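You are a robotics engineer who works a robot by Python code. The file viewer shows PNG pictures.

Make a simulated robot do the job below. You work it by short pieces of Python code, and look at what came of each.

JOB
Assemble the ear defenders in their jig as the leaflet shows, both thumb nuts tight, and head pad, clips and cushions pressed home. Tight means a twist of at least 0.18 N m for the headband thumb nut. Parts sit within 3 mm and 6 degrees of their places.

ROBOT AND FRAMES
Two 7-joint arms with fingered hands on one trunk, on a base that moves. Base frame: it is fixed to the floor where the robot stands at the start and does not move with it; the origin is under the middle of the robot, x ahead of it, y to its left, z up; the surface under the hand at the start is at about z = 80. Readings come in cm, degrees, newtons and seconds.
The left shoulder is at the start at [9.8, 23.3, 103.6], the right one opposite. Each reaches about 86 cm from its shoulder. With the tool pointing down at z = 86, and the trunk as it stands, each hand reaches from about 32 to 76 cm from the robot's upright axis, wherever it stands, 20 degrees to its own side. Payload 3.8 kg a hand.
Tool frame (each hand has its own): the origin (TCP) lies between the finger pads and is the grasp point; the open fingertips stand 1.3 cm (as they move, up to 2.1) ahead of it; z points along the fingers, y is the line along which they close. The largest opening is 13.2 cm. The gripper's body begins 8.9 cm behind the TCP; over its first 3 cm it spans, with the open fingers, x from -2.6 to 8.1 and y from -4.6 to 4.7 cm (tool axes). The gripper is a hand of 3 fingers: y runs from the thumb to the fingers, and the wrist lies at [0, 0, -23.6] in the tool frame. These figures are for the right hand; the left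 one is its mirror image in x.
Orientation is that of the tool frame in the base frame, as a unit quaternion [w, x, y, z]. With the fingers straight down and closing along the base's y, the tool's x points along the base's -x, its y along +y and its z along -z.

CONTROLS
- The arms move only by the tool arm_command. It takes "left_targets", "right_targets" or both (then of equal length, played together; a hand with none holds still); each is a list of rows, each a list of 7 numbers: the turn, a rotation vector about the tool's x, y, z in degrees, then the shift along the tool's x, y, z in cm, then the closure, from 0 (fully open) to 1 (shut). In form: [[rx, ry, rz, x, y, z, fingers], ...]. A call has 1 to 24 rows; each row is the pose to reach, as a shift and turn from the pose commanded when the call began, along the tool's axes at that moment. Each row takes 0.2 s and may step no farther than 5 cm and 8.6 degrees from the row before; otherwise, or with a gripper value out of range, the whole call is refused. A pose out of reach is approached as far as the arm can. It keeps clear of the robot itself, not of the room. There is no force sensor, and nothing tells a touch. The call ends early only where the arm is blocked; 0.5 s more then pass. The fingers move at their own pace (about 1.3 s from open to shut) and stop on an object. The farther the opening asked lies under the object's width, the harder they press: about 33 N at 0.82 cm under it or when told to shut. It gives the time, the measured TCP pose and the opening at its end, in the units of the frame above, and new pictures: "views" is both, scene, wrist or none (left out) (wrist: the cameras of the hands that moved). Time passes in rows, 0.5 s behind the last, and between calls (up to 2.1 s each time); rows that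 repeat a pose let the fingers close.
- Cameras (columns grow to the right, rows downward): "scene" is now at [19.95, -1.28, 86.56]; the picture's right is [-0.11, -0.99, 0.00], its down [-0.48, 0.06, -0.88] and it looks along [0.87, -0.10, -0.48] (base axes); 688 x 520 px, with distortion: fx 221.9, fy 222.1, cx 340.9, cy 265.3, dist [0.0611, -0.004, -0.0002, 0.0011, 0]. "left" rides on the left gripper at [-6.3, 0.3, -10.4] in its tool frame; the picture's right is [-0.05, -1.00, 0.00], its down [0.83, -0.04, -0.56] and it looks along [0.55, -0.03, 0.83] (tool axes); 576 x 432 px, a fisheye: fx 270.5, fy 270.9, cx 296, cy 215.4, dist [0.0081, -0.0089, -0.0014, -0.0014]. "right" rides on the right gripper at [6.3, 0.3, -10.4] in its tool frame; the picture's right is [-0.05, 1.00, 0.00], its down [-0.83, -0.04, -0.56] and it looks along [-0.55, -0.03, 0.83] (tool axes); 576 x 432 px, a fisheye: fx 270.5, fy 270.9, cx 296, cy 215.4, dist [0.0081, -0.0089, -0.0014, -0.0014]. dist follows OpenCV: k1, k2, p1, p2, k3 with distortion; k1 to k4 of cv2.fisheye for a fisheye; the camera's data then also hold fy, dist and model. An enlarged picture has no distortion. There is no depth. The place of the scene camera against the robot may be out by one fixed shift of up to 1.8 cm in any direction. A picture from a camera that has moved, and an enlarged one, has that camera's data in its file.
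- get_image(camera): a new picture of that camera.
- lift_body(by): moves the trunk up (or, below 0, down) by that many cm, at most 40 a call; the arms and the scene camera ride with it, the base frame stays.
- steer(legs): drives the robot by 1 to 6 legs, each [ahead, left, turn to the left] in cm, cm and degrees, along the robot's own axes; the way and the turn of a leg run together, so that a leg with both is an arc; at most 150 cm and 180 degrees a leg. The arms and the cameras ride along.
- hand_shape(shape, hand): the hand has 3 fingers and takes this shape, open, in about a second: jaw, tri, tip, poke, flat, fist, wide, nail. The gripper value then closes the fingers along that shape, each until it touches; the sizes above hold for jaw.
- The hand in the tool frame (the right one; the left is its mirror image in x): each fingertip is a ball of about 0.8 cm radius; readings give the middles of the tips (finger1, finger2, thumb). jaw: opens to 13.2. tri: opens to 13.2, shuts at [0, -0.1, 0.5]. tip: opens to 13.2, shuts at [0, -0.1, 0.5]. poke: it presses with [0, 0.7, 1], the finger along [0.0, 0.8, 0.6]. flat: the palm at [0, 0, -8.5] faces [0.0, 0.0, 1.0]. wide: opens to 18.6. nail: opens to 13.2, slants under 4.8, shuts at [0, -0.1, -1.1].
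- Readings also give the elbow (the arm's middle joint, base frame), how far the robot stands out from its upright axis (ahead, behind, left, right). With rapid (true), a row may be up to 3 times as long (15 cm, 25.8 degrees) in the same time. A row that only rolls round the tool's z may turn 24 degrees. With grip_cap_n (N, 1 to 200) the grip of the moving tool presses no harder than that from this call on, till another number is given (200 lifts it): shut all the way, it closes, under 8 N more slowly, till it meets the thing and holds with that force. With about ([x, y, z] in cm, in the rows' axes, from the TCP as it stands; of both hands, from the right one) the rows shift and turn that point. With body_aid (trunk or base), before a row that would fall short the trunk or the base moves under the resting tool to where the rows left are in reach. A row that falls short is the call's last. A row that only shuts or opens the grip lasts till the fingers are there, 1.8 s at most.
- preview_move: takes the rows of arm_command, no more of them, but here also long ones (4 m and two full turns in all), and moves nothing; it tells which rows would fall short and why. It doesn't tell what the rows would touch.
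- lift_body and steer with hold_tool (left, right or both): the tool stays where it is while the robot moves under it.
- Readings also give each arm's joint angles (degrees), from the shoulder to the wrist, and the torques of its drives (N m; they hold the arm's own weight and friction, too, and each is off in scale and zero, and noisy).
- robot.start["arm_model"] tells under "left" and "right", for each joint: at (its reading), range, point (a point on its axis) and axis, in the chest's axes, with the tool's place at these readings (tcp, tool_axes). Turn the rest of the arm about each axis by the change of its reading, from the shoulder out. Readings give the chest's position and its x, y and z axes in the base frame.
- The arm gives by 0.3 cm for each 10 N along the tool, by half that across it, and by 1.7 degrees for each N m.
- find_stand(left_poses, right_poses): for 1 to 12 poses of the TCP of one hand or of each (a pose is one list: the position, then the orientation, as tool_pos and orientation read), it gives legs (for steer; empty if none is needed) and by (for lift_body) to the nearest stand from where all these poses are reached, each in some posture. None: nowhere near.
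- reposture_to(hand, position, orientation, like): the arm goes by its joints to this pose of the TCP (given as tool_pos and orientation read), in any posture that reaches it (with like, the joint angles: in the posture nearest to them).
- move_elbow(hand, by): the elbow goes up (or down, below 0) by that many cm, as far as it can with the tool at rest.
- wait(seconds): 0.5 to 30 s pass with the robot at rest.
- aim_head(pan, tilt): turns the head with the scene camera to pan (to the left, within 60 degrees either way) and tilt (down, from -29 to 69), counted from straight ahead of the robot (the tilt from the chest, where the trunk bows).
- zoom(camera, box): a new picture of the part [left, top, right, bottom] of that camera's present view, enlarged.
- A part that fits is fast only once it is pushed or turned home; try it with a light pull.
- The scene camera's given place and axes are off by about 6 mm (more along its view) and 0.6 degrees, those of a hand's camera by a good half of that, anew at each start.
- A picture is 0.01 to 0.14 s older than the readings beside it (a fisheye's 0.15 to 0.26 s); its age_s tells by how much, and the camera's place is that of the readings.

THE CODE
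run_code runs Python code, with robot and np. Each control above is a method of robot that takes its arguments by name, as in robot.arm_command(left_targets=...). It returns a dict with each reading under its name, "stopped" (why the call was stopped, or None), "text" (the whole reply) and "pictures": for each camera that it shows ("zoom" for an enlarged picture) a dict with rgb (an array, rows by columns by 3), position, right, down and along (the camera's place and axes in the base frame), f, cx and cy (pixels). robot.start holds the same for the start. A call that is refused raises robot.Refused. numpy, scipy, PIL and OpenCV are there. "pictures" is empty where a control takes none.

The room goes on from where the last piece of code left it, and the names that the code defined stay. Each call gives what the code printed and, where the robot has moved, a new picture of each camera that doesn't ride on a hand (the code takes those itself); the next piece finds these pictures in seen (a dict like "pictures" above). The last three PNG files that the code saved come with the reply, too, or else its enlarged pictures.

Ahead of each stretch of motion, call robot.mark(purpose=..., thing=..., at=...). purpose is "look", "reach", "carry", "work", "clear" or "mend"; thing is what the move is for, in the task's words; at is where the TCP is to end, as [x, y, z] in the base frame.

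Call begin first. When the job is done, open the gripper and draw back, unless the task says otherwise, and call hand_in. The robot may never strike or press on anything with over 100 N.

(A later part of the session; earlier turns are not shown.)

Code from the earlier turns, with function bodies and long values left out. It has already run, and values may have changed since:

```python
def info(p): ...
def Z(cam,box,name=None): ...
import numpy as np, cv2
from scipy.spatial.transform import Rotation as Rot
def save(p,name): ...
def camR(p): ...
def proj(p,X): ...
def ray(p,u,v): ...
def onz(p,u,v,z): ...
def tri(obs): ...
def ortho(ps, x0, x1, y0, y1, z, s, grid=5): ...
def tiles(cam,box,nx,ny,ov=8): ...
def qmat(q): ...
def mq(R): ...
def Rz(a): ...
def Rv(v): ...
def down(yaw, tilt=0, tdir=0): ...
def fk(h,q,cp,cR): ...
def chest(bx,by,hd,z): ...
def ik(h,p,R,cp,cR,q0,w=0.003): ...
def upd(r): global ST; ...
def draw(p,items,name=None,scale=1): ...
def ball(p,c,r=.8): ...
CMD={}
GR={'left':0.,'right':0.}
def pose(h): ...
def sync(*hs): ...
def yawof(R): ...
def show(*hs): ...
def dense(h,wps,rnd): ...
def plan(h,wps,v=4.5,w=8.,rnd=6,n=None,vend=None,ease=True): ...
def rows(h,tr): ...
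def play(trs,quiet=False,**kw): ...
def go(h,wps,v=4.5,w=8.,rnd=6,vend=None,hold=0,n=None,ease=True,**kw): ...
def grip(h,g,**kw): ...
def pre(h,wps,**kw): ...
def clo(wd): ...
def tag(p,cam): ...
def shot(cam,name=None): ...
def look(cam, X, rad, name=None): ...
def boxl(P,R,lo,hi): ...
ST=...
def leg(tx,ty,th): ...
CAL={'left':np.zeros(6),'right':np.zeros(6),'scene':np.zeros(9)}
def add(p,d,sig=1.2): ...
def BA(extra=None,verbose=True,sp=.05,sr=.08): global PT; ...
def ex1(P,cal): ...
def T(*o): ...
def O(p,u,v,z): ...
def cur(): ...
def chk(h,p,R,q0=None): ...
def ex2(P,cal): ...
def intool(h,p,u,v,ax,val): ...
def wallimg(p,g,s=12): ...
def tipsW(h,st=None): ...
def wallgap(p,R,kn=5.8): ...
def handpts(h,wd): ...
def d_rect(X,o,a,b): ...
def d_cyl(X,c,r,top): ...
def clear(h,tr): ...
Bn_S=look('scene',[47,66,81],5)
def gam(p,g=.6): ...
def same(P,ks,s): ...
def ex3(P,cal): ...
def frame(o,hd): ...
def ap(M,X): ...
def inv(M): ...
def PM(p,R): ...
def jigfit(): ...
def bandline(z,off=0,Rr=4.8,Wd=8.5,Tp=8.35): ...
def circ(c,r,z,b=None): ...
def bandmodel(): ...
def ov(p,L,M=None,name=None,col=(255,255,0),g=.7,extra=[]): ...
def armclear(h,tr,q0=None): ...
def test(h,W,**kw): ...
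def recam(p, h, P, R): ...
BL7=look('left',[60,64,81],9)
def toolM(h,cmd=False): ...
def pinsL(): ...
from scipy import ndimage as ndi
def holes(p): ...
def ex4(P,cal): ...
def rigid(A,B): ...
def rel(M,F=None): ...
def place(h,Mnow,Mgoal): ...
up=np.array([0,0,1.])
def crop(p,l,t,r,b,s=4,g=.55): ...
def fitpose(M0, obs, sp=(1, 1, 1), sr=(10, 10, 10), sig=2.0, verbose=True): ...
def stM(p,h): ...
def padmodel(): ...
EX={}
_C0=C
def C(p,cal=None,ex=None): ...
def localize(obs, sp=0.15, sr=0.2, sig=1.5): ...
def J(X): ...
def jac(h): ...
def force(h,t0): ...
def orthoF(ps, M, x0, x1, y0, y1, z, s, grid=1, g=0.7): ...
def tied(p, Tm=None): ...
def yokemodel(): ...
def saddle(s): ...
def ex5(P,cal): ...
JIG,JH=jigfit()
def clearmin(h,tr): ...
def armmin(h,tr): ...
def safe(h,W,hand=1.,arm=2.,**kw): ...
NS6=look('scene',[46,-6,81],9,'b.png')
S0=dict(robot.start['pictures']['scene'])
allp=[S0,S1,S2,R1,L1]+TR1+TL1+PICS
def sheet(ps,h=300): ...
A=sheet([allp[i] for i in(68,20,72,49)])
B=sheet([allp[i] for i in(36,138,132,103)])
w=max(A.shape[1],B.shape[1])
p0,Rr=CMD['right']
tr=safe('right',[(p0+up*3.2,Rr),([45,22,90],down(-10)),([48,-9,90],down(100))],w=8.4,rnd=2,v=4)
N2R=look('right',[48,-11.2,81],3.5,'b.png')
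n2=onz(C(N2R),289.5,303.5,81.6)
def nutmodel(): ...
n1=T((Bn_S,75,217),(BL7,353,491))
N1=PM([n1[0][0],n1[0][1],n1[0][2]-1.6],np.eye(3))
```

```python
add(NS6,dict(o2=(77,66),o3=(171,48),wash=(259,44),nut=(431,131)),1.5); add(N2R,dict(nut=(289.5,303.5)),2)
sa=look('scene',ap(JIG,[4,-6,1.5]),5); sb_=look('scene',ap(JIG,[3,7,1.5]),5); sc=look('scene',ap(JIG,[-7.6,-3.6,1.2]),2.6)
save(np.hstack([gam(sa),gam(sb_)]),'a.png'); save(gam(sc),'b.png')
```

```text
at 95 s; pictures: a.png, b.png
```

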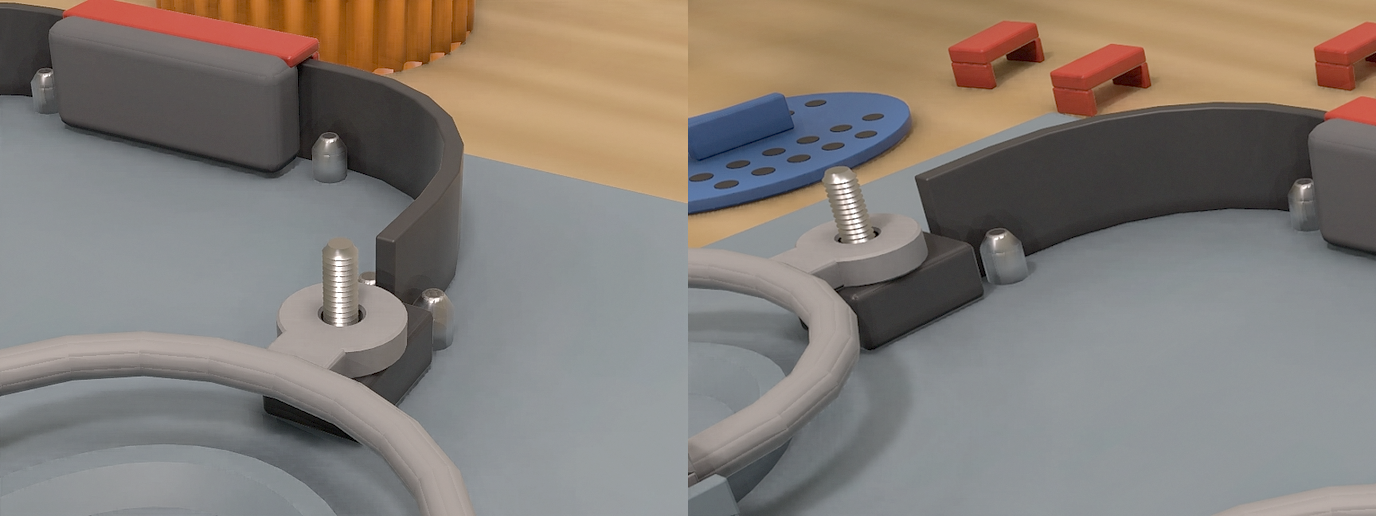

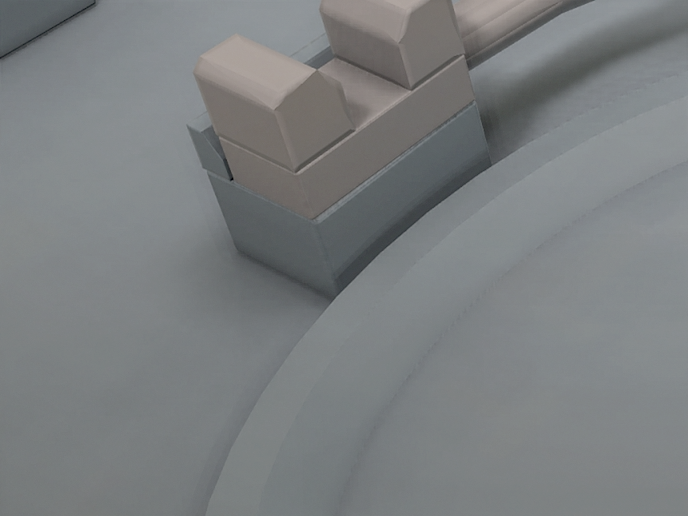

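```python
add(sa,dict(tLn=(44,71),tRn=(329,136),pRo=(434,293),pRi=(369,276),studR=(341,245)),2); add(sb_,dict(pLi=(309,232),tLn=(615,181)),2); add(sc,dict(sA=(316,222),sB=(477,103),sLe=(188,124)),2.5)
BA(ex5,sp=.09,sr=.1,verbose=False); print({k:v.round(2).tolist() for k,v in CAL.items()}); EX.clear()
JIG,JH=jigfit(); JIG[2,3]=(PT['sOb'][2]+PT['sBb'][2])/2; print(JIG[:3,3],JH,PT['nut'],J(PT['studR']),J(PT['sA']))
print('studL',J(O(sb_,148,171,PT['studR'][2])),'band end top',J(O(sa,386,236,JIG[2,3]+2.5)))
def nutmodel(): return [circ([0,0],1.19,1.65),circ([0,0],.34,1.65),circ([0,0],1.28,.72),circ([0,0],.7,0)]
n2=onz(C(N2R),289.5,303.5,81.65); print(n2)
Rn=down(108); gn=np.array([n2[0],n2[1],81.85])-Rn[:,1]*.2
robot.mark(purpose='reach',thing='thumb nut',at=gn.round(1).tolist())
upd(robot.hand_shape(shape='jaw',hand='right')); GR['right']=0.
tr=safe('right',[(gn+up*4.5,Rn,clo(4)),(gn,Rn)],v=2.2,vend=.4,rnd=1)
play({'right':tr+tr[-1:]}); print(ST['right_fingertips'])
N2=PM([n2[0],n2[1],80],np.eye(3)); a=look('right',gn,4); ov(a,nutmodel(),N2,'a.png')
```

```text
{'left': [0.36, 0.03, 0.31, -0.38, -0.07, 0.06], 'right': [0.28, 0.31, -0.12, -0.12, 0.07, -0.28], 'scene': [-0.24, 0.59, -1.21, -0.49, 0.23, 0.13, 0.39, -0.53, -0.62]}
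[45.89624965 34.66241919 80.98025417] -7.9865901478705865 [ 47.75271235 -11.16668059  81.56419289] [ 0.14 -8.55  3.11] [-8.68 -4.38  1.2 ]
studL [-0.01  8.49  3.11] band end top [ 1.69 -8.62  2.5 ]
[ 47.73213054 -11.25376215  81.65      ]
7 rows; clear {}
arm {} ikerr 0.00 q end [  79.   78.  -62.  122.   84.  -83. -139.] q6/7 range [ -90. -139.] [ -83. -131.] elb [ 30. -35. 109.]
right [ 47.99 -11.31  81.75] yaw 108.1 z [-0.002  0.001 -1.   ] w 4.18 | off [ 0.07 -0.12 -0.1 ] [0.07 0.09 0.07]
   q [80.2, 78.2, -63.0, 122.2, 84.1, -82.3, -139.4] tq [14.56, 4.58, 7.98, 1.28, 0.04, -0.01, 0.16] elb [30.48, -35.02, 109.82]
   t 98.0 base [7.69, 17.17, -4.7] chest [11.13, 16.8, 110.92] out [49.0, 28.0, 61.9, 56.7] stopped None
[[1.15, 2.67, 0.51], [-1.28, 2.7, 0.47], [-0.05, -3.27, 0.42]]
at 98 s; pictures: scene, a.png
```

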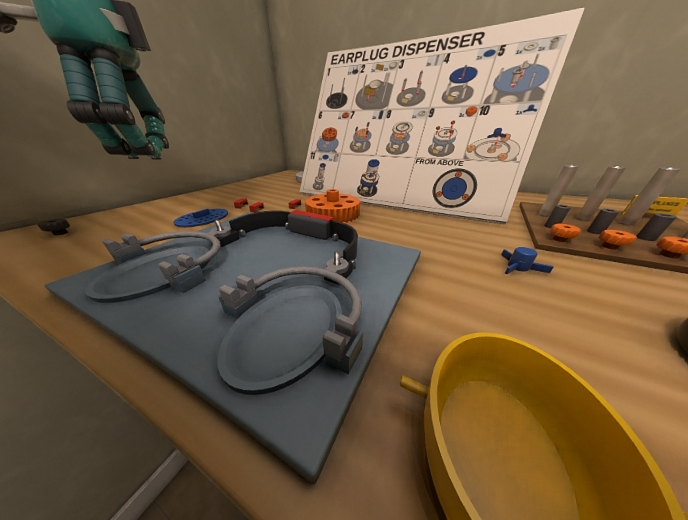

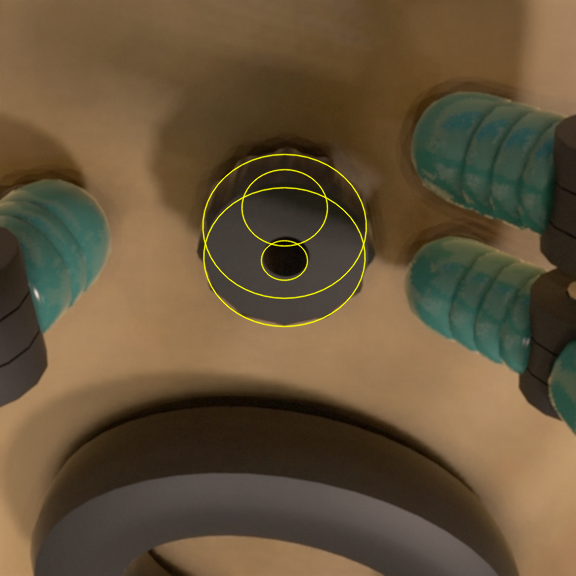

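```python
p0,Rr=CMD['right']
play({'right':[(p0,Rr,1.)]*2},grip_cap_n=15); print(ST['right_fingertips'])
a=look('right',gn,3); Nh=onz(C(a),*proj(C(a),n2),81.65); save(gam(a),'a.png'); N2g=a
STR=ap(JIG,[.15,-8.54,0]); print(STR)
chk('right',[STR[0],STR[1],86.5],down(160),[107,9,-72,92,83,-93,-150])
```

```text
right [ 48.   -11.32  81.78] yaw 108.1 z [-0.002  0.001 -1.   ] w 1.83 | off [ 0.08 -0.13 -0.07] [0.07 0.09 0.07]
   q [80.2, 78.3, -63.0, 122.2, 84.1, -82.3, -139.4] tq [14.01, 4.4, 7.68, 0.83, -0.04, -0.01, 0.1] elb [30.48, -35.02, 109.82]
   t 99.7 base [7.69, 17.17, -4.7] chest [11.13, 16.8, 110.91] out [48.4, 28.0, 61.9, 56.7] stopped None
[[1.27, 1.41, 0.51], [-1.28, 1.51, 0.49], [0.06, -1.92, 0.38]]
[44.8582358  26.18441075 80.98025417]
ik [ 107.   17.  -70.   97.   84.  -94. -152.] err 0.00 elb [ 46.  -4. 108.] sh-wr 45.5
at 100 s; pictures: scene, a.png
```

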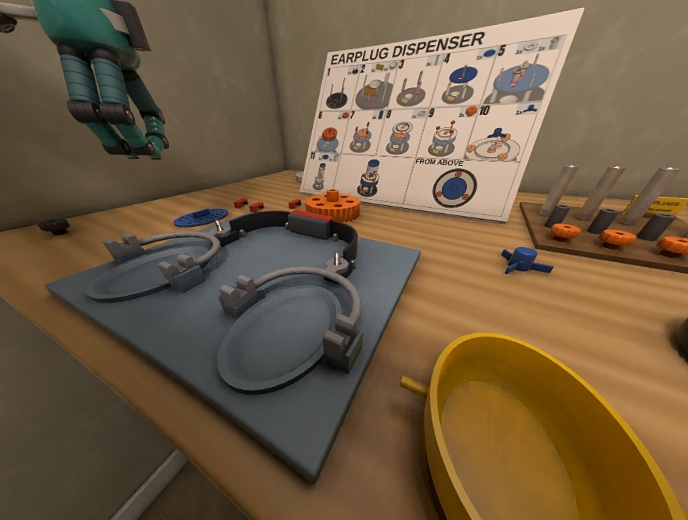

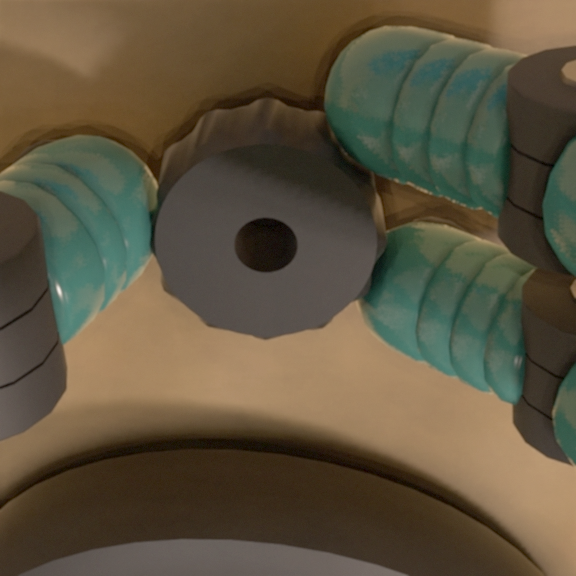

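```python
print(intool('right',N2g,266,245,2,.15))
Rs=down(168); ph_=np.array([STR[0]+.15,STR[1],86.4])
robot.mark(purpose='carry',thing='thumb nut',at=[44.9,26.2,85.7])
tr=safe('right',[(p0+up*7,Rr),(ph_+[0,-3,3.5],Rs),(ph_,Rs)],v=4.2,rnd=4,vend=.5)
play({'right':tr+tr[-1:]*2}); print(ST['right_fingertips'])
a=look('right',ph_-[0,0,1],4); s=look('scene',[STR[0],STR[1],84.5],3)
Nn=PM(ph_-[0,0,1.8],np.eye(3)); stud=[(circ(STR,.2,84.09),(0,255,255)),(circ(STR,.3,82.7),(0,255,255))]
save(np.hstack([ov(a,nutmodel(),Nn,extra=stud+[(l,(255,0,0)) for l in pinsL()])[:516],ov(s,nutmodel(),Nn,extra=stud)]),'a.png')
```

```text
[-0.07  0.08  0.15]
13 rows; clear {}
arm {} ikerr 0.00 q end [ 108.   17.  -72.   97.   85.  -93. -161.] q6/7 range [ -96. -161.] [ -84. -138.] elb [ 46.  -4. 109.]
right [45.   26.13 86.31] yaw 168.3 z [-0.001  0.006 -1.   ] w 1.75 | off [-0.01 -0.05 -0.09] [0.35 0.08 0.29]
   q [107.1, 17.2, -71.2, 97.2, 84.1, -93.4, -161.1] tq [18.36, 1.36, 8.85, 0.93, -0.07, 0.06, 0.17] elb [45.7, -3.71, 108.63]
   t 102.9 base [7.69, 17.17, -4.7] chest [11.06, 16.83, 110.95] out [45.4, 28.0, 61.9, 30.7] stopped None
[[1.13, 1.31, 0.54], [-1.25, 1.54, 0.47], [0.06, -1.92, 0.38]]
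at 103 s; pictures: scene, a.png
```

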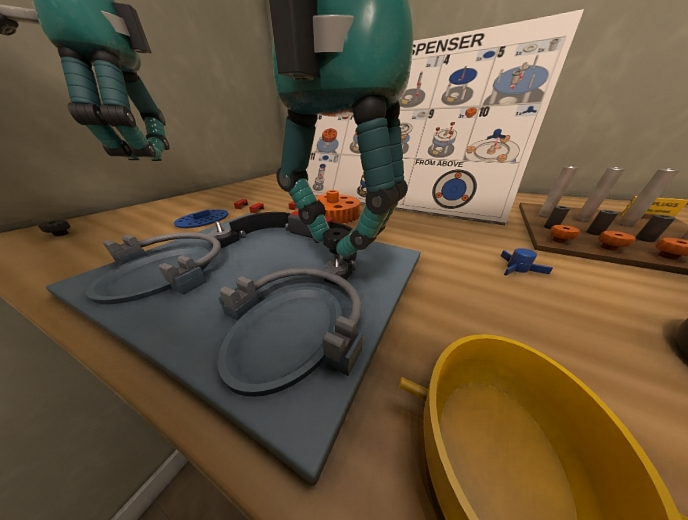

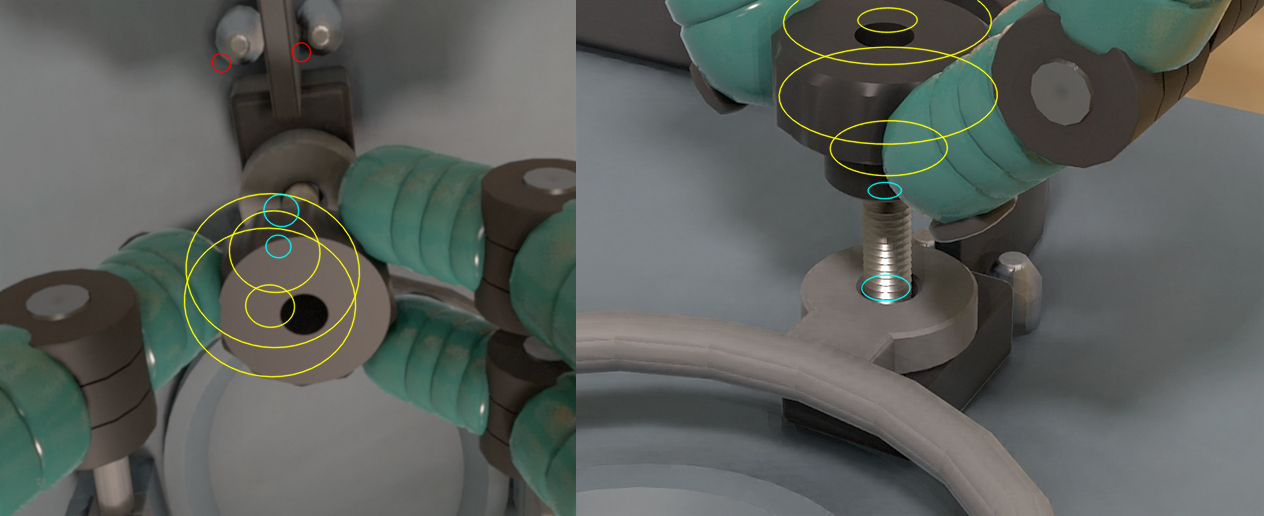

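```python
Na,Ns=a,s
p1=look('right',ap(JIG,[4,-8,1]),5.5); p2=look('right',PT['cNR'],3); p3=look('right',[STR[0],STR[1],85.5],2)
save(np.hstack([ov(p1,[],extra=[(l,(255,0,0)) for l in pinsL()]),ov(p2,[],extra=[(PT['cNR'],(255,0,0))]),gam(p3,.55)]),'a.png'); save(gam(Ns,.5),'b.png')
```

```text
at 103 s; pictures: a.png, b.png
```

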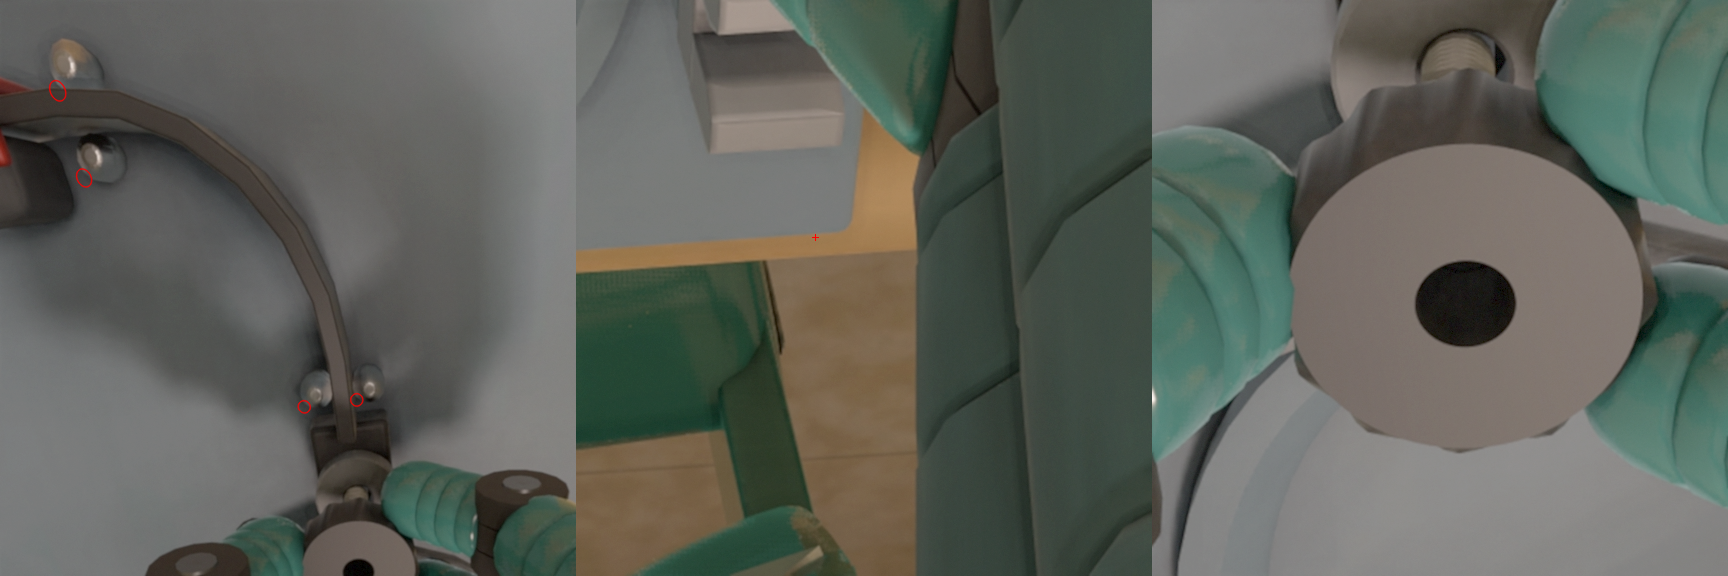

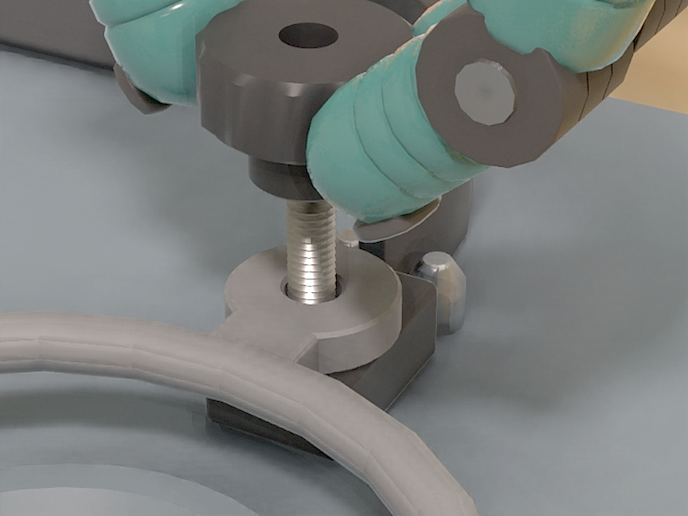

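```python
localize([(p1,'tRf',(66,66)),(p1,'tRn',(92,155)),(p1,'pRi',(317,394)),(p1,'pRo',(370,388)),(p2,'cNR',(273,229))],sig=2,sp=.25)
localize([(Ns,'pRo',(437,259)),(Ns,'pRi',(347,236))],sig=2,sp=.08,sr=.08)
nt=T((p3,313.5,303.5),(Ns,308,35)); sb=T((p3,308,62),(Ns,311,290)); print('nut top',J(nt[0]),nt[1],'stud at eye',J(sb[0]),sb[1])
Nn=PM(nt[0]-[0,0,1.65],np.eye(3)); stud=[(circ(sb[0],.2,84.09),(0,255,255)),(circ(sb[0],.3,82.7),(0,255,255))]
save(np.hstack([ov(p3,nutmodel(),Nn,extra=stud)[:516],ov(Ns,nutmodel(),Nn,extra=stud)]),'a.png')
print(nt[0],CMD['right'][0],intool('right',dict(_C0(p3),st=p3['st']),313.5,303.5,2,.15))
```

```text
loc ('right', 102.9) [-0.23  0.39 -0.16  0.05  0.04  0.08] res [0.7 1.5 1.3 0.9 0.3]
loc ('scene', 102.9) [ 0.02 -0.02  0.02 -0.   -0.01 -0.01] res [1.1 1.4]
nut top [-0.05 -8.67  5.29] [0.03, 0.03] stud at eye [ 0.14 -8.59  1.74] [0.01, 0.01]
[44.64 26.08 86.27] [45.0082358  26.18441075 86.4       ] [-0.21  0.42  0.15]
at 103 s; pictures: a.png
```

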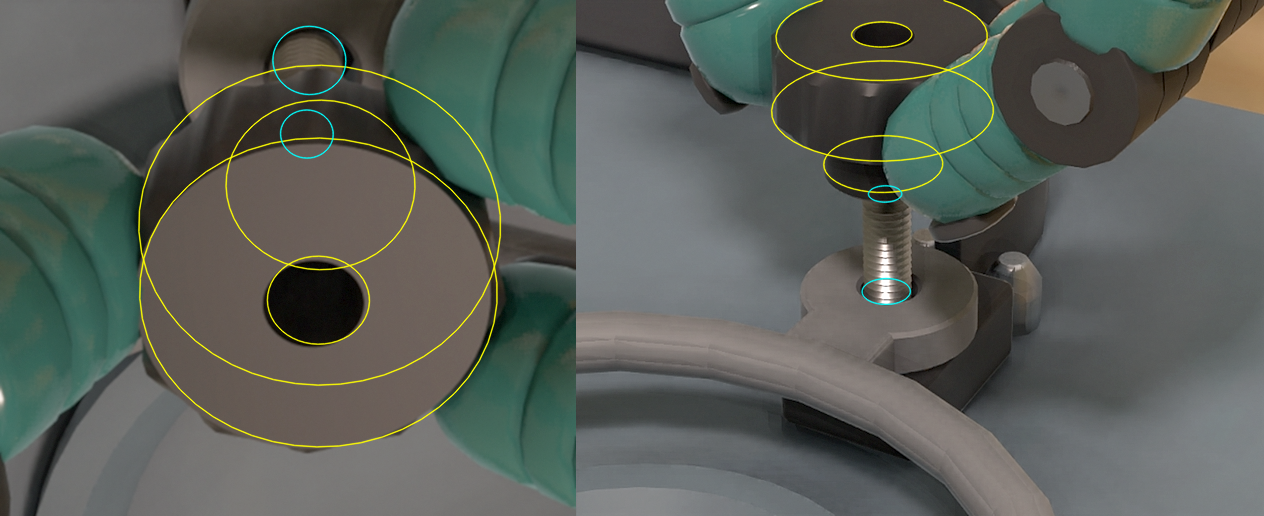

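```python
def intoolT(p,u,v,ax,val):
    c=tied(p,np.eye(4)); o=np.array(c['position']); d=ray(c,u,v); return o+d*(val-o[ax])/d[ax]
print(intoolT(p3,313.5,303.5,2,.15),intoolT(N2g,266,245,2,.15))
pN=CMD['right'][0]+np.r_[(sb[0]-nt[0])[:2],0]; Rs=CMD['right'][1]; zt=pN[2]-.45
t0=ST['right_joint torques']
go('right',[(pN-up*.15,Rs),(pN-up*.85,Rs)],v=.22,rnd=0,ease=False,hold=1); force('right',t0); print(ST['right_fingertips'])
s=look('scene',[STR[0],STR[1],84.5],3); a=look('right',[STR[0],STR[1],85],2); save(np.hstack([gam(a,.55)[:516],gam(s,.55)]),'a.png')
print(J(O(s,308,35,86)),proj(C(s),nt[0]))
```

```text
[-0.40368238  0.17976226  0.15      ] [-0.36308111  0.08645812  0.15      ]
right [45.15 26.17 85.49] yaw 168.2 z [ 0.     0.004 -1.   ] w 1.69 | off [-0.06 -0.07 -0.06] [ 0.23 -0.02  0.18]
   q [106.4, 16.9, -71.9, 96.5, 83.3, -92.8, -161.6] tq [19.07, 0.54, 8.51, 1.53, 0.0, 0.11, 0.16] elb [45.66, -3.68, 108.06]
   t 104.3 base [7.69, 17.17, -4.7] chest [11.06, 16.83, 110.94] out [45.4, 28.0, 61.9, 30.7] stopped None
   push on the world ~ [-0.  0. -0.] N; dtq [ 0.71 -0.82 -0.34  0.6   0.07  0.05 -0.01]
[[1.13, 1.31, 0.54], [-1.25, 1.54, 0.47], [0.06, -1.92, 0.38]]
[ 0.37 -8.43  5.02] [307.90479371  30.82218988]
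at 104 s; pictures: scene, a.png
```

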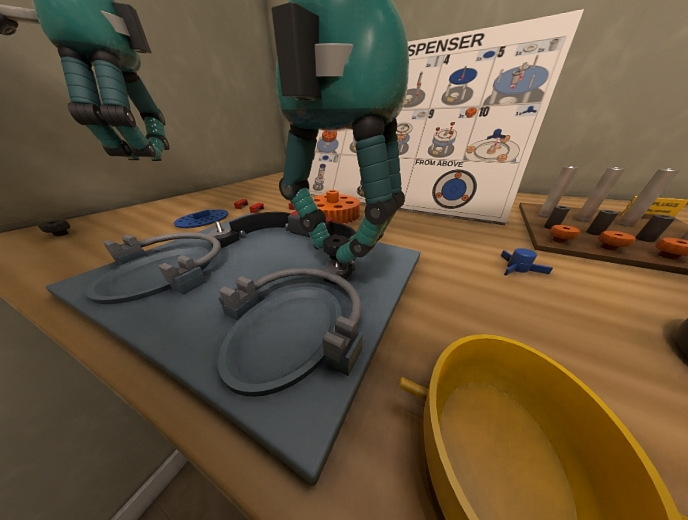

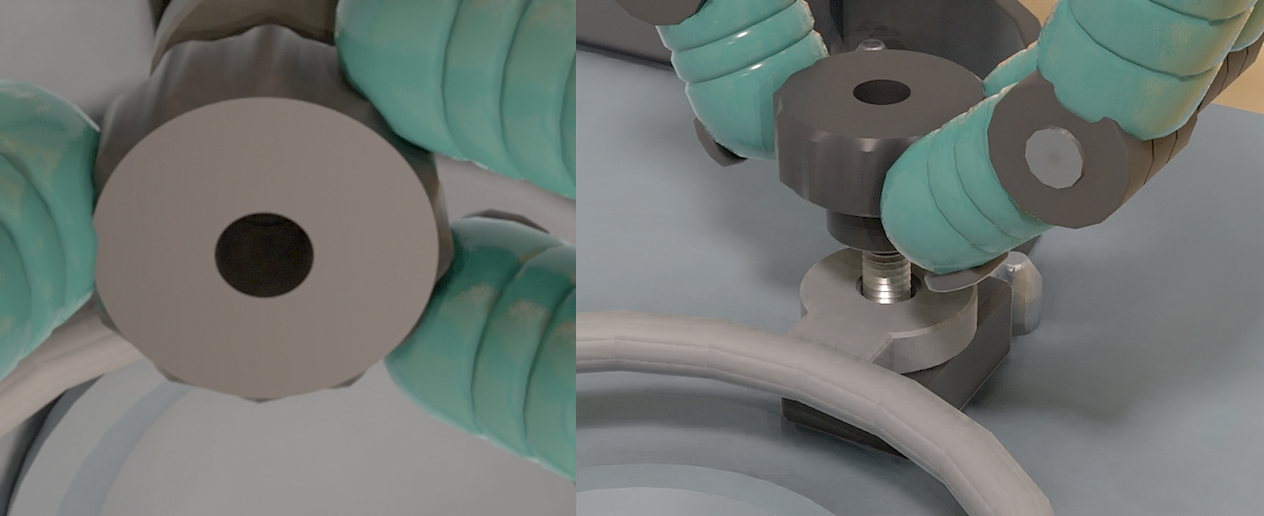

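```python
def nuttop(st,h='right',rad=2.6):
    # height of the nut's top over the jig, from the scene camera and the stud's line
    s=look('scene',[st[0],st[1],84.2],rad); return s
def ruler(s,st,name=None):
    L=[(circ(st,.34,JIG[2,3]+z),(255,255,0)) for z in(3.5,4,4.5,5)]
    return ov(s,[],name=name,extra=L,g=.55)
def ztop(s,st,u,v):
    c=C(s); d=ray(c,u,v); o=np.array(c['position']); t=((np.array(st[:2])-o[:2])@d[:2])/(d[:2]@d[:2]); X=o+d*t
    return round(float(X[2]-JIG[2,3]),2),round(float(np.cross(d[:2]/np.linalg.norm(d[:2]),X[:2]-st[:2])),2)
STR=sb[0].copy(); print('before',ztop(s,STR,306,92))
go('right',[(pN-up*1.2,Rs)],v=.2,ease=False,hold=1); force('right',t0); print(ST['right_fingertips'])
s=nuttop(STR); save(gam(s,.55),'a.png')
```

```text
before (4.42, 0.05)
right [45.15 26.2  84.99] yaw 168.2 z [ 0.     0.004 -1.   ] w 1.66 | off [-0.06 -0.04 -0.21] [ 0.23 -0.02  0.18]
   q [106.1, 16.9, -72.2, 96.5, 82.9, -92.5, -161.7] tq [18.35, 0.6, 8.29, 1.05, -0.09, 0.17, 0.13] elb [45.64, -3.46, 107.77]
   t 105.0 base [7.69, 17.17, -4.7] chest [11.06, 16.83, 110.94] out [45.4, 28.0, 61.9, 30.7] stopped None
   push on the world ~ [-0.  1. -2.] N; dtq [-0.01 -0.76 -0.56  0.12 -0.02  0.11 -0.04]
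[[1.13, 1.31, 0.54], [-1.25, 1.54, 0.47], [0.06, -1.92, 0.38]]
at 105 s; pictures: scene, a.png
```

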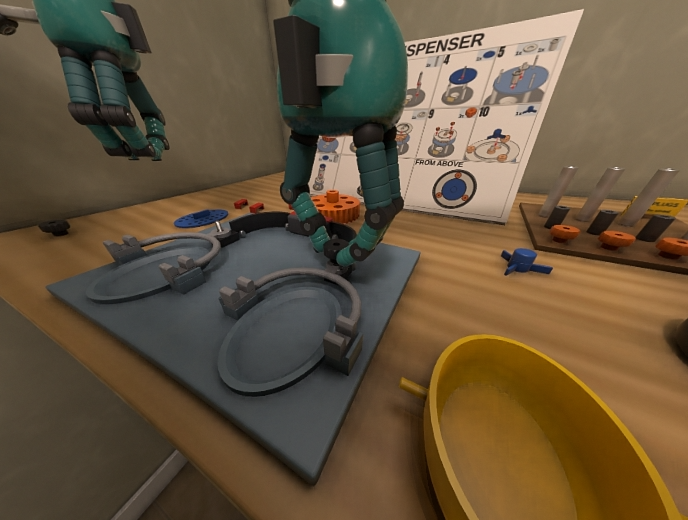

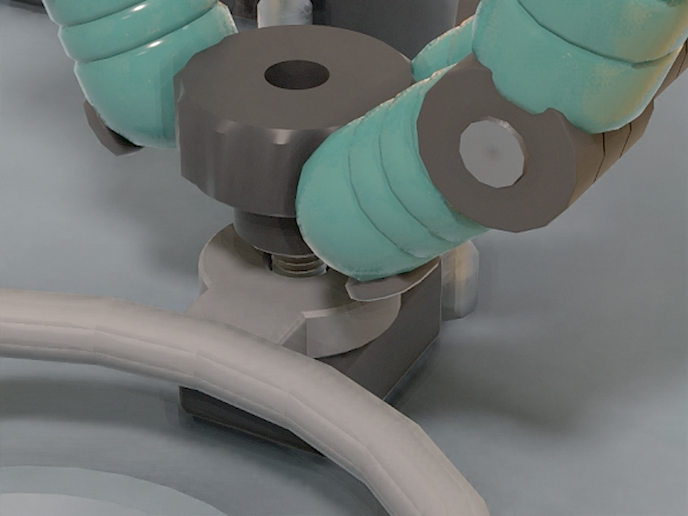

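```python
print('before',ztop(s,STR,297,74))
go('right',[(pN-up*1.6,Rs)],v=.2,ease=False,hold=1); force('right',t0); print(ST['right_fingertips'])
s=nuttop(STR); save(gam(s,.55),'a.png')
```

```text
before (4.04, 0.04)
right [45.32 26.14 84.94] yaw 168.3 z [ 0.     0.004 -1.   ] w 1.69 | off [ 0.11 -0.1   0.14] [ 0.23 -0.02  0.29]
   q [105.9, 16.8, -72.3, 96.4, 82.7, -92.3, -161.7] tq [16.77, -0.15, 6.19, 0.77, 0.02, 0.14, 0.11] elb [45.85, -3.88, 107.39]
   t 105.8 base [7.69, 17.17, -4.7] chest [11.03, 16.83, 110.95] out [45.3, 28.0, 61.9, 30.7] stopped None
   push on the world ~ [-0.  0. -7.] N; dtq [-1.59 -1.51 -2.66 -0.16  0.09  0.08 -0.06]
[[1.23, 1.16, 0.5], [-1.25, 1.54, 0.47], [0.06, -1.92, 0.38]]
at 106 s; pictures: scene, a.png
```

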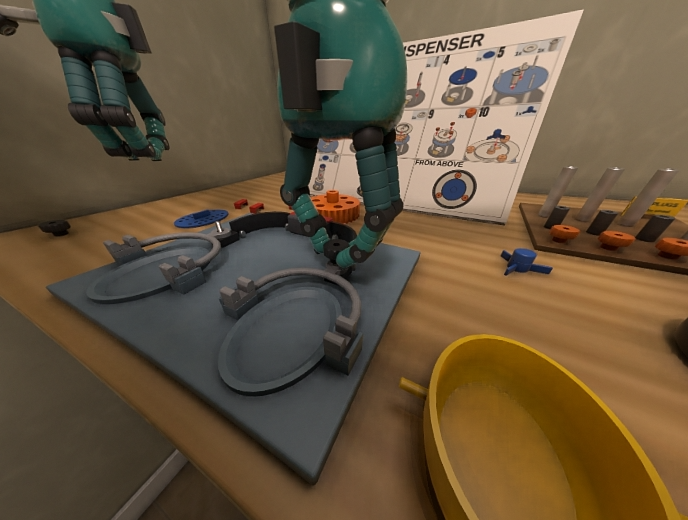

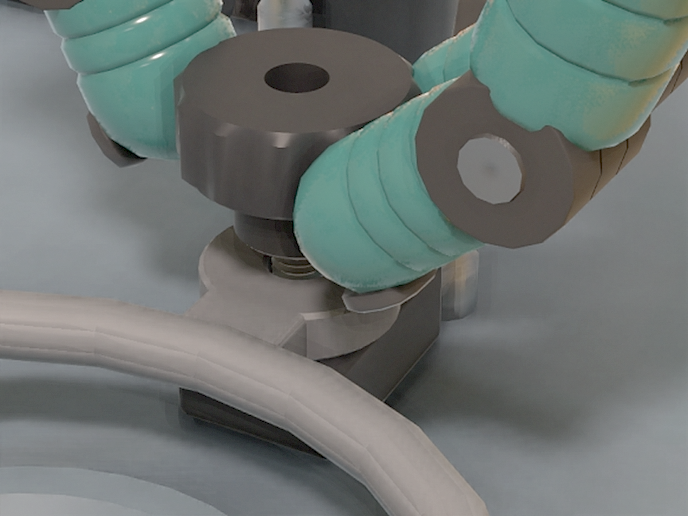

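```python
print('nut top',ztop(s,STR,297,77))
robot.mark(purpose='work',thing='thumb nut',at=[44.9,26.2,84.9])
AX={'right':(pN+Rs@np.array([-.15,.03,0]))[:2]}
def P3(h,z): return np.array([AX[h][0],AX[h][1],z])
def roll(h,y0,y1,z0,z1,g,step=22):
    n=int(np.ceil(abs(y1-y0)/step)); return [(P3(h,z0+(z1-z0)*(i+1)/n),down(y0+(y1-y0)*(i+1)/n),g) for i in range(n)]
def rollrows(h,tr):
    # rows with the turn unwrapped, so that they may pass 180 degrees
    p0,R=CMD[h]; out=[]; a=0; Rp=R
    for p,Rr,g in tr:
        a+=np.degrees(Rot.from_matrix(Rp.T@Rr).as_rotvec()[2]); Rp=Rr
        out.append([0.,0.,float(a)]+[float(v) for v in R.T@(p-p0)]+[float(g)])
    return out
def spin(h,tr,quiet=False,**kw):
    r=upd(robot.arm_command(**{h+'_targets':rollrows(h,tr)},**kw)); CMD[h]=(tr[-1][0].copy(),tr[-1][1].copy()); GR[h]=tr[-1][2]
    if r['stopped']: print('STOPPED',r['stopped'])
    if not quiet: show(h)
p0=CMD['right'][0]
play({'right':[(p0+up*.2,Rs,1.),(p0+up*.2,Rs,clo(3)),(P3('right',85.4),down(168),clo(3)),(P3('right',85.4),down(168),clo(3))]},quiet=True)
a0=look('right',[STR[0],STR[1],85],2.5); s0=nuttop(STR)
grip('right',1.,grip_cap_n=25); print(ST['right_fingertips']); t0=ST['right_joint torques']
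s1=nuttop(STR)
tr=roll('right',168,8,85.3,85.23,1.)
try: spin('right',tr)
except robot.Refused as e: print(e)
force('right',t0); print(ST['right_fingertips'])
s=nuttop(STR); save(np.hstack([gam(s1,.55),gam(s,.55)]),'a.png')
```

```text
nut top (4.02, 0.04)
right [45.14 26.07 85.4 ] yaw 168.2 z [ 0.     0.004 -1.   ] w 1.85 | off [ 0.08 -0.18  0.  ] [ 0.23 -0.02  0.18]
   q [106.2, 17.0, -72.0, 96.9, 83.0, -92.7, -161.3] tq [18.97, 0.43, 8.23, 1.21, -0.03, 0.0, 0.13] elb [45.6, -4.0, 107.88]
   t 108.9 base [7.69, 17.17, -4.7] chest [11.06, 16.83, 110.94] out [45.4, 28.0, 61.9, 30.7] stopped None
[[1.18, 1.31, 0.44], [-1.27, 1.31, 0.45], [0.02, -1.98, 0.47]]
right [45.04 26.16 85.09] yaw 7.9 z [ 0.  0. -1.] w 1.85 | off [-0.02 -0.09 -0.14] [ 0.    0.   -0.09]
   q [102.1, 15.0, -67.6, 96.4, 79.0, -97.9, -1.9] tq [17.97, 0.83, 7.76, 1.8, 0.09, 0.01, 0.21] elb [45.26, -3.47, 105.06]
   t 111.1 base [7.69, 17.17, -4.7] chest [11.04, 16.81, 110.93] out [45.2, 28.0, 61.9, 30.8] stopped None
   push on the world ~ [-1. -0. -1.] N; dtq [-1.    0.4  -0.47  0.59  0.12  0.01  0.08]
[[1.17, 1.15, 0.4], [-1.27, 1.31, 0.45], [-0.02, -1.9, 0.25]]
at 111 s; pictures: scene, a.png
```

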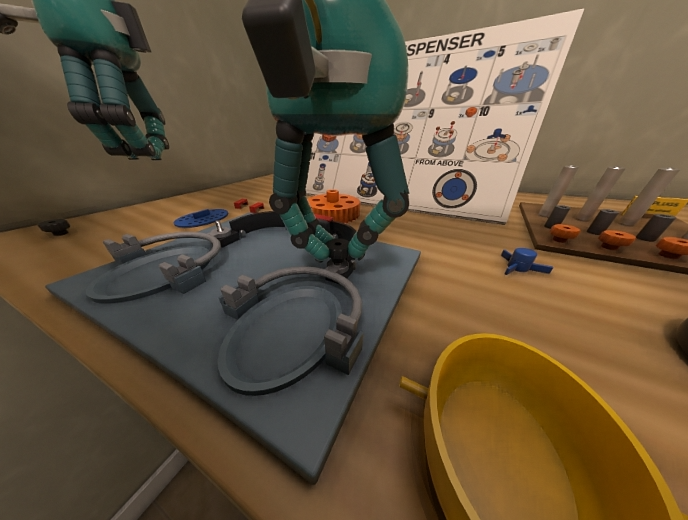

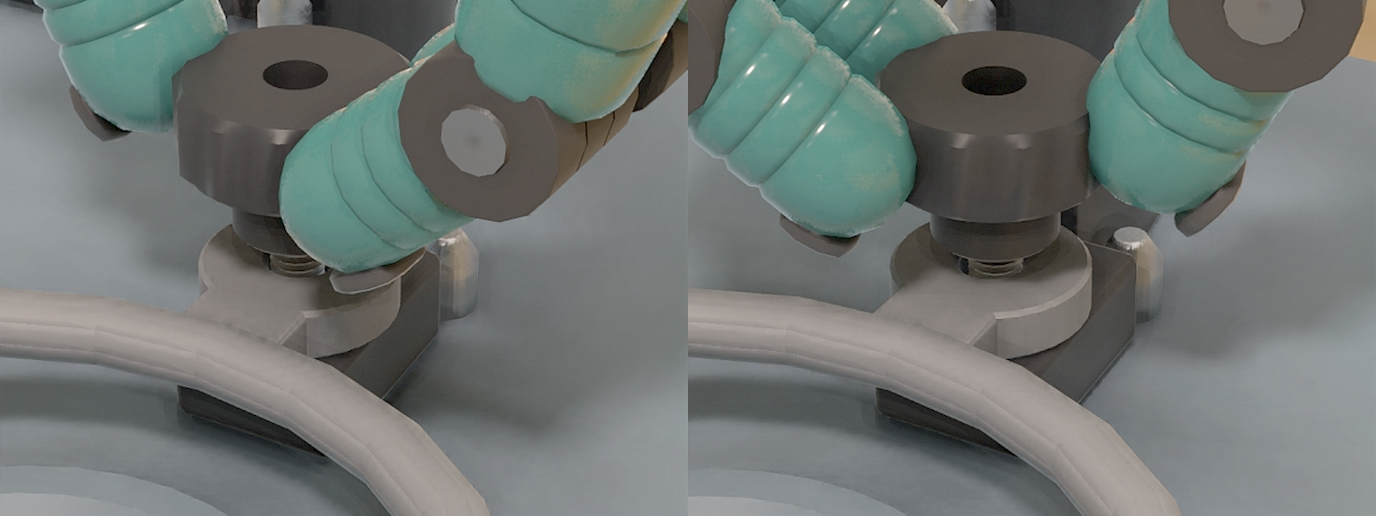

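```python
def holefind(s,st,zguess):
    # centre of the dark bore on the nut's top
    im=np.asarray(s['rgb']).astype(float).mean(2); u,v=proj(C(s),[st[0],st[1],JIG[2,3]+zguess]); u=int(u); v=int(v)
    w=cv2.GaussianBlur(im,(0,0),1.5)[max(0,v-35):v+35,u-55:u+55]; sm=cv2.GaussianBlur(w,(0,0),6); j=np.unravel_index(sm.argmin(),sm.shape)
    lab,_=ndi.label(w<(np.median(w)+sm.min())/2); m=lab==lab[j]; cv,cu=ndi.center_of_mass(m); return cu+u-55,cv+max(0,v-35),int(m.sum())
def nz(s,st,zg):
    u,v,n_=holefind(s,st,zg); return ztop(s,st,u,v),(round(u),round(v),n_)
print(nz(s1,STR,4),nz(s,STR,4))
spin('right',roll('right',8,-158,85.23,85.16,1.)); force('right',t0); print(ST['right_fingertips'])
s=nuttop(STR); print(nz(s,STR,3.9)); save(gam(s,.55),'a.png')
```

```text
((4.04, 0.06), (295, 75, 1543)) ((4.0, -0.08), (305, 80, 1520))
right [45.04 26.12 85.1 ] yaw -158.1 z [ 0.    -0.002 -1.   ] w 1.79 | off [-0.02 -0.13 -0.06] [-0.11 -0.02 -0.1 ]
   q [98.5, 13.2, -63.7, 96.2, 75.2, -102.5, 163.0] tq [16.71, -1.19, 6.73, 2.58, 0.62, 0.16, 0.17] elb [44.89, -3.08, 103.01]
   t 113.1 base [7.69, 17.17, -4.8] chest [11.06, 16.79, 110.9] out [45.2, 28.0, 61.9, 30.9] stopped None
   push on the world ~ [-3.  0. -4.] N; dtq [-2.26 -1.62 -1.5   1.37  0.65  0.16  0.04]
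[[1.16, 1.31, 0.56], [-1.27, 1.31, 0.45], [-0.02, -1.9, 0.25]]
((3.91, -0.03), (303, 85, 1563))
at 113 s; pictures: scene, a.png
```

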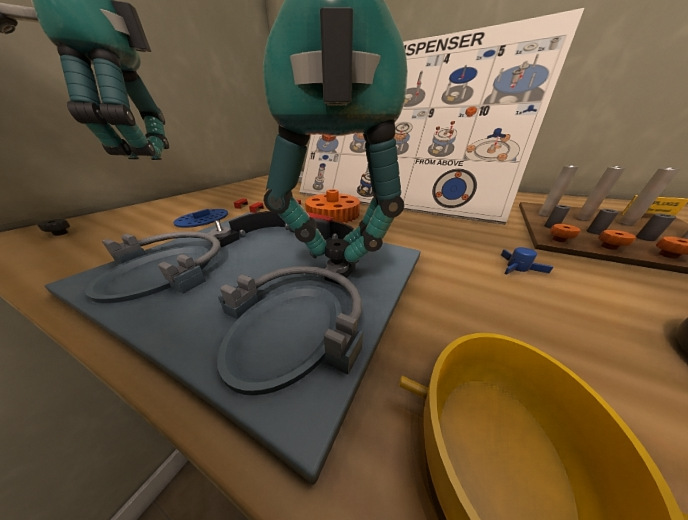

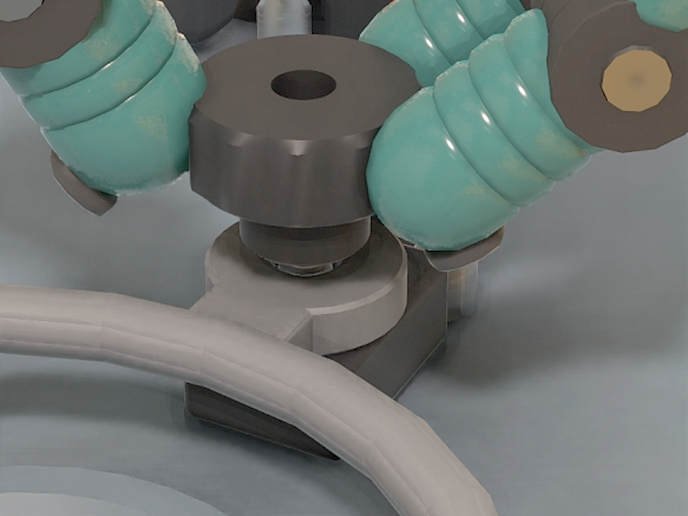

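```python
def stroke(h,yA,yB,z0,z1,cap=12,opn=3.3,st=None,zg=None):
    p0,Rr=CMD[h]; y=YAW[h]
    spin(h,[(p0,Rr,clo(opn))],quiet=True) if False else None
    tr=[(p0,Rr,clo(opn))]+roll(h,y,yA,p0[2],z0,clo(opn),23.5)
    spin(h,tr,quiet=True); b=ST[h+'_joint torques'][6]
    tr=[(CMD[h][0],CMD[h][1],1.)]*2+roll(h,yA,yB,z0-.03,z1,1.,23.5)
    spin(h,tr,grip_cap_n=cap); YAW[h]=yB; print('   j7 torque free %.2f now %.2f'%(b,ST[h+'_joint torques'][6]),ST[h+'_fingertips'])
YAW={'right':-158}
stroke('right',168,-158,85.27,85.11)
s=nuttop(STR); print(nz(s,STR,3.8)); save(gam(s,.55),'a.png')
```

```text
right [45.09 26.29 84.91] yaw -158.1 z [ 0.003  0.005 -1.   ] w 1.77 | off [ 0.03  0.04 -0.2 ] [ 0.27 -0.18 -0.1 ]
   q [97.4, 13.0, -63.1, 96.3, 74.1, -102.7, 162.7] tq [19.35, 0.56, 7.38, 1.86, 0.05, -0.6, 0.17] elb [44.5, -3.4, 102.7]
   t 122.1 base [7.69, 17.18, -4.7] chest [11.11, 16.92, 110.9] out [45.2, 28.0, 61.9, 30.9] stopped None
   j7 torque free 0.18 now 0.17 [[1.21, 1.54, 0.49], [-1.2, 1.6, 0.48], [-0.03, -1.79, 0.41]]
((3.91, -0.1), (308, 84, 1589))
at 122 s; pictures: scene, a.png
```

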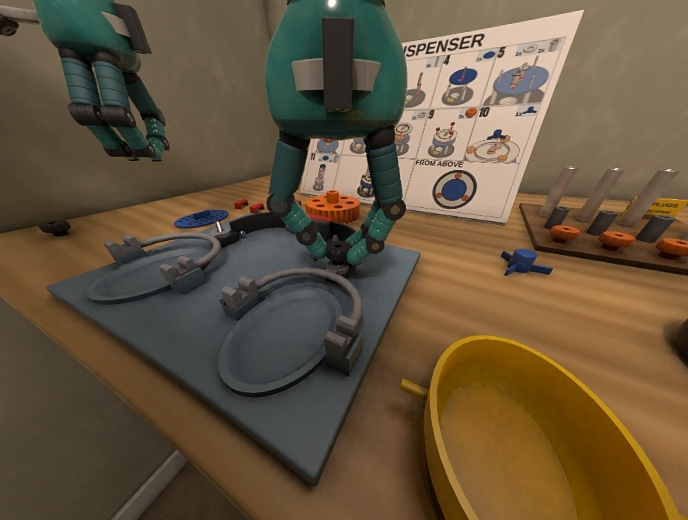

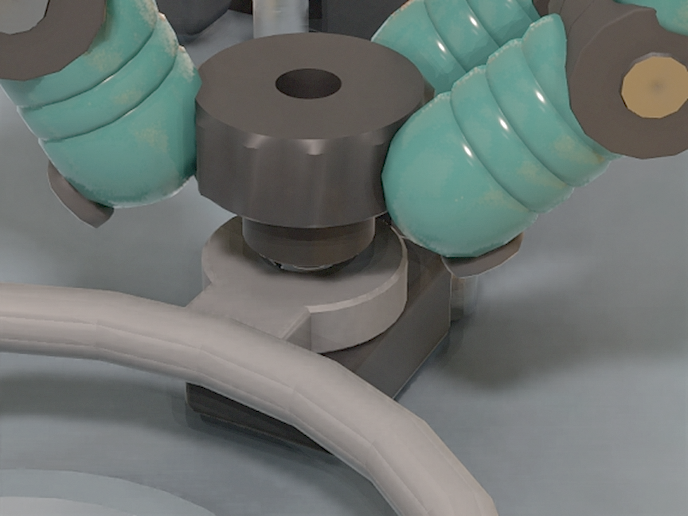

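```python
def back(h,yA,z0,opn=3.3):
    p0,Rr=CMD[h]
    spin(h,[(p0,Rr,clo(opn))]+roll(h,YAW[h],yA,p0[2],z0,clo(opn),23.5),quiet=True); YAW[h]=yA
def turn(h,yB,dz,cap=12,pre=.1,step=23.5):
    p0,Rr=CMD[h]; t0=ST[h+'_joint torques']
    tr=[(p0,Rr,1.)]+[(p0-up*pre,Rr,1.)]+roll(h,YAW[h],yB,p0[2]-pre,p0[2]-pre-dz,1.,step)
    spin(h,tr,grip_cap_n=cap); YAW[h]=yB; print('   j7 torque free %.2f now %.2f'%(t0[6],ST[h+'_joint torques'][6]),ST[h+'_fingertips'])
back('right',168,85.22); show('right')
sB=nuttop(STR); print(nz(sB,STR,3.8),nz(s0,STR,4)); aB=look('right',[STR[0],STR[1],85],2.5)
save(np.hstack([gam(s0,.55),gam(sB,.55)]),'a.png'); save(np.hstack([gam(a0,.55),gam(aB,.55)]),'b.png')
```

```text
right [45.89 26.13 85.28] yaw 167.7 z [ 0.012  0.001 -1.   ] w 3.55 | off [ 0.83 -0.12  0.06] [ 0.04 -0.7  -0.29]
   q [109.9, 17.9, -76.0, 96.3, 85.6, -88.5, -160.9] tq [17.04, -2.56, 7.41, 5.81, 3.45, -0.38, -0.08] elb [45.89, -3.79, 109.7]
   t 126.4 base [7.71, 17.18, -4.7] chest [11.17, 16.84, 110.96] out [45.4, 28.0, 62.0, 30.6] stopped None
((3.77, 0.34), (265, 100, 2686)) ((4.03, 0.05), (296, 76, 1547))
at 127 s; pictures: scene, a.png, b.png
```

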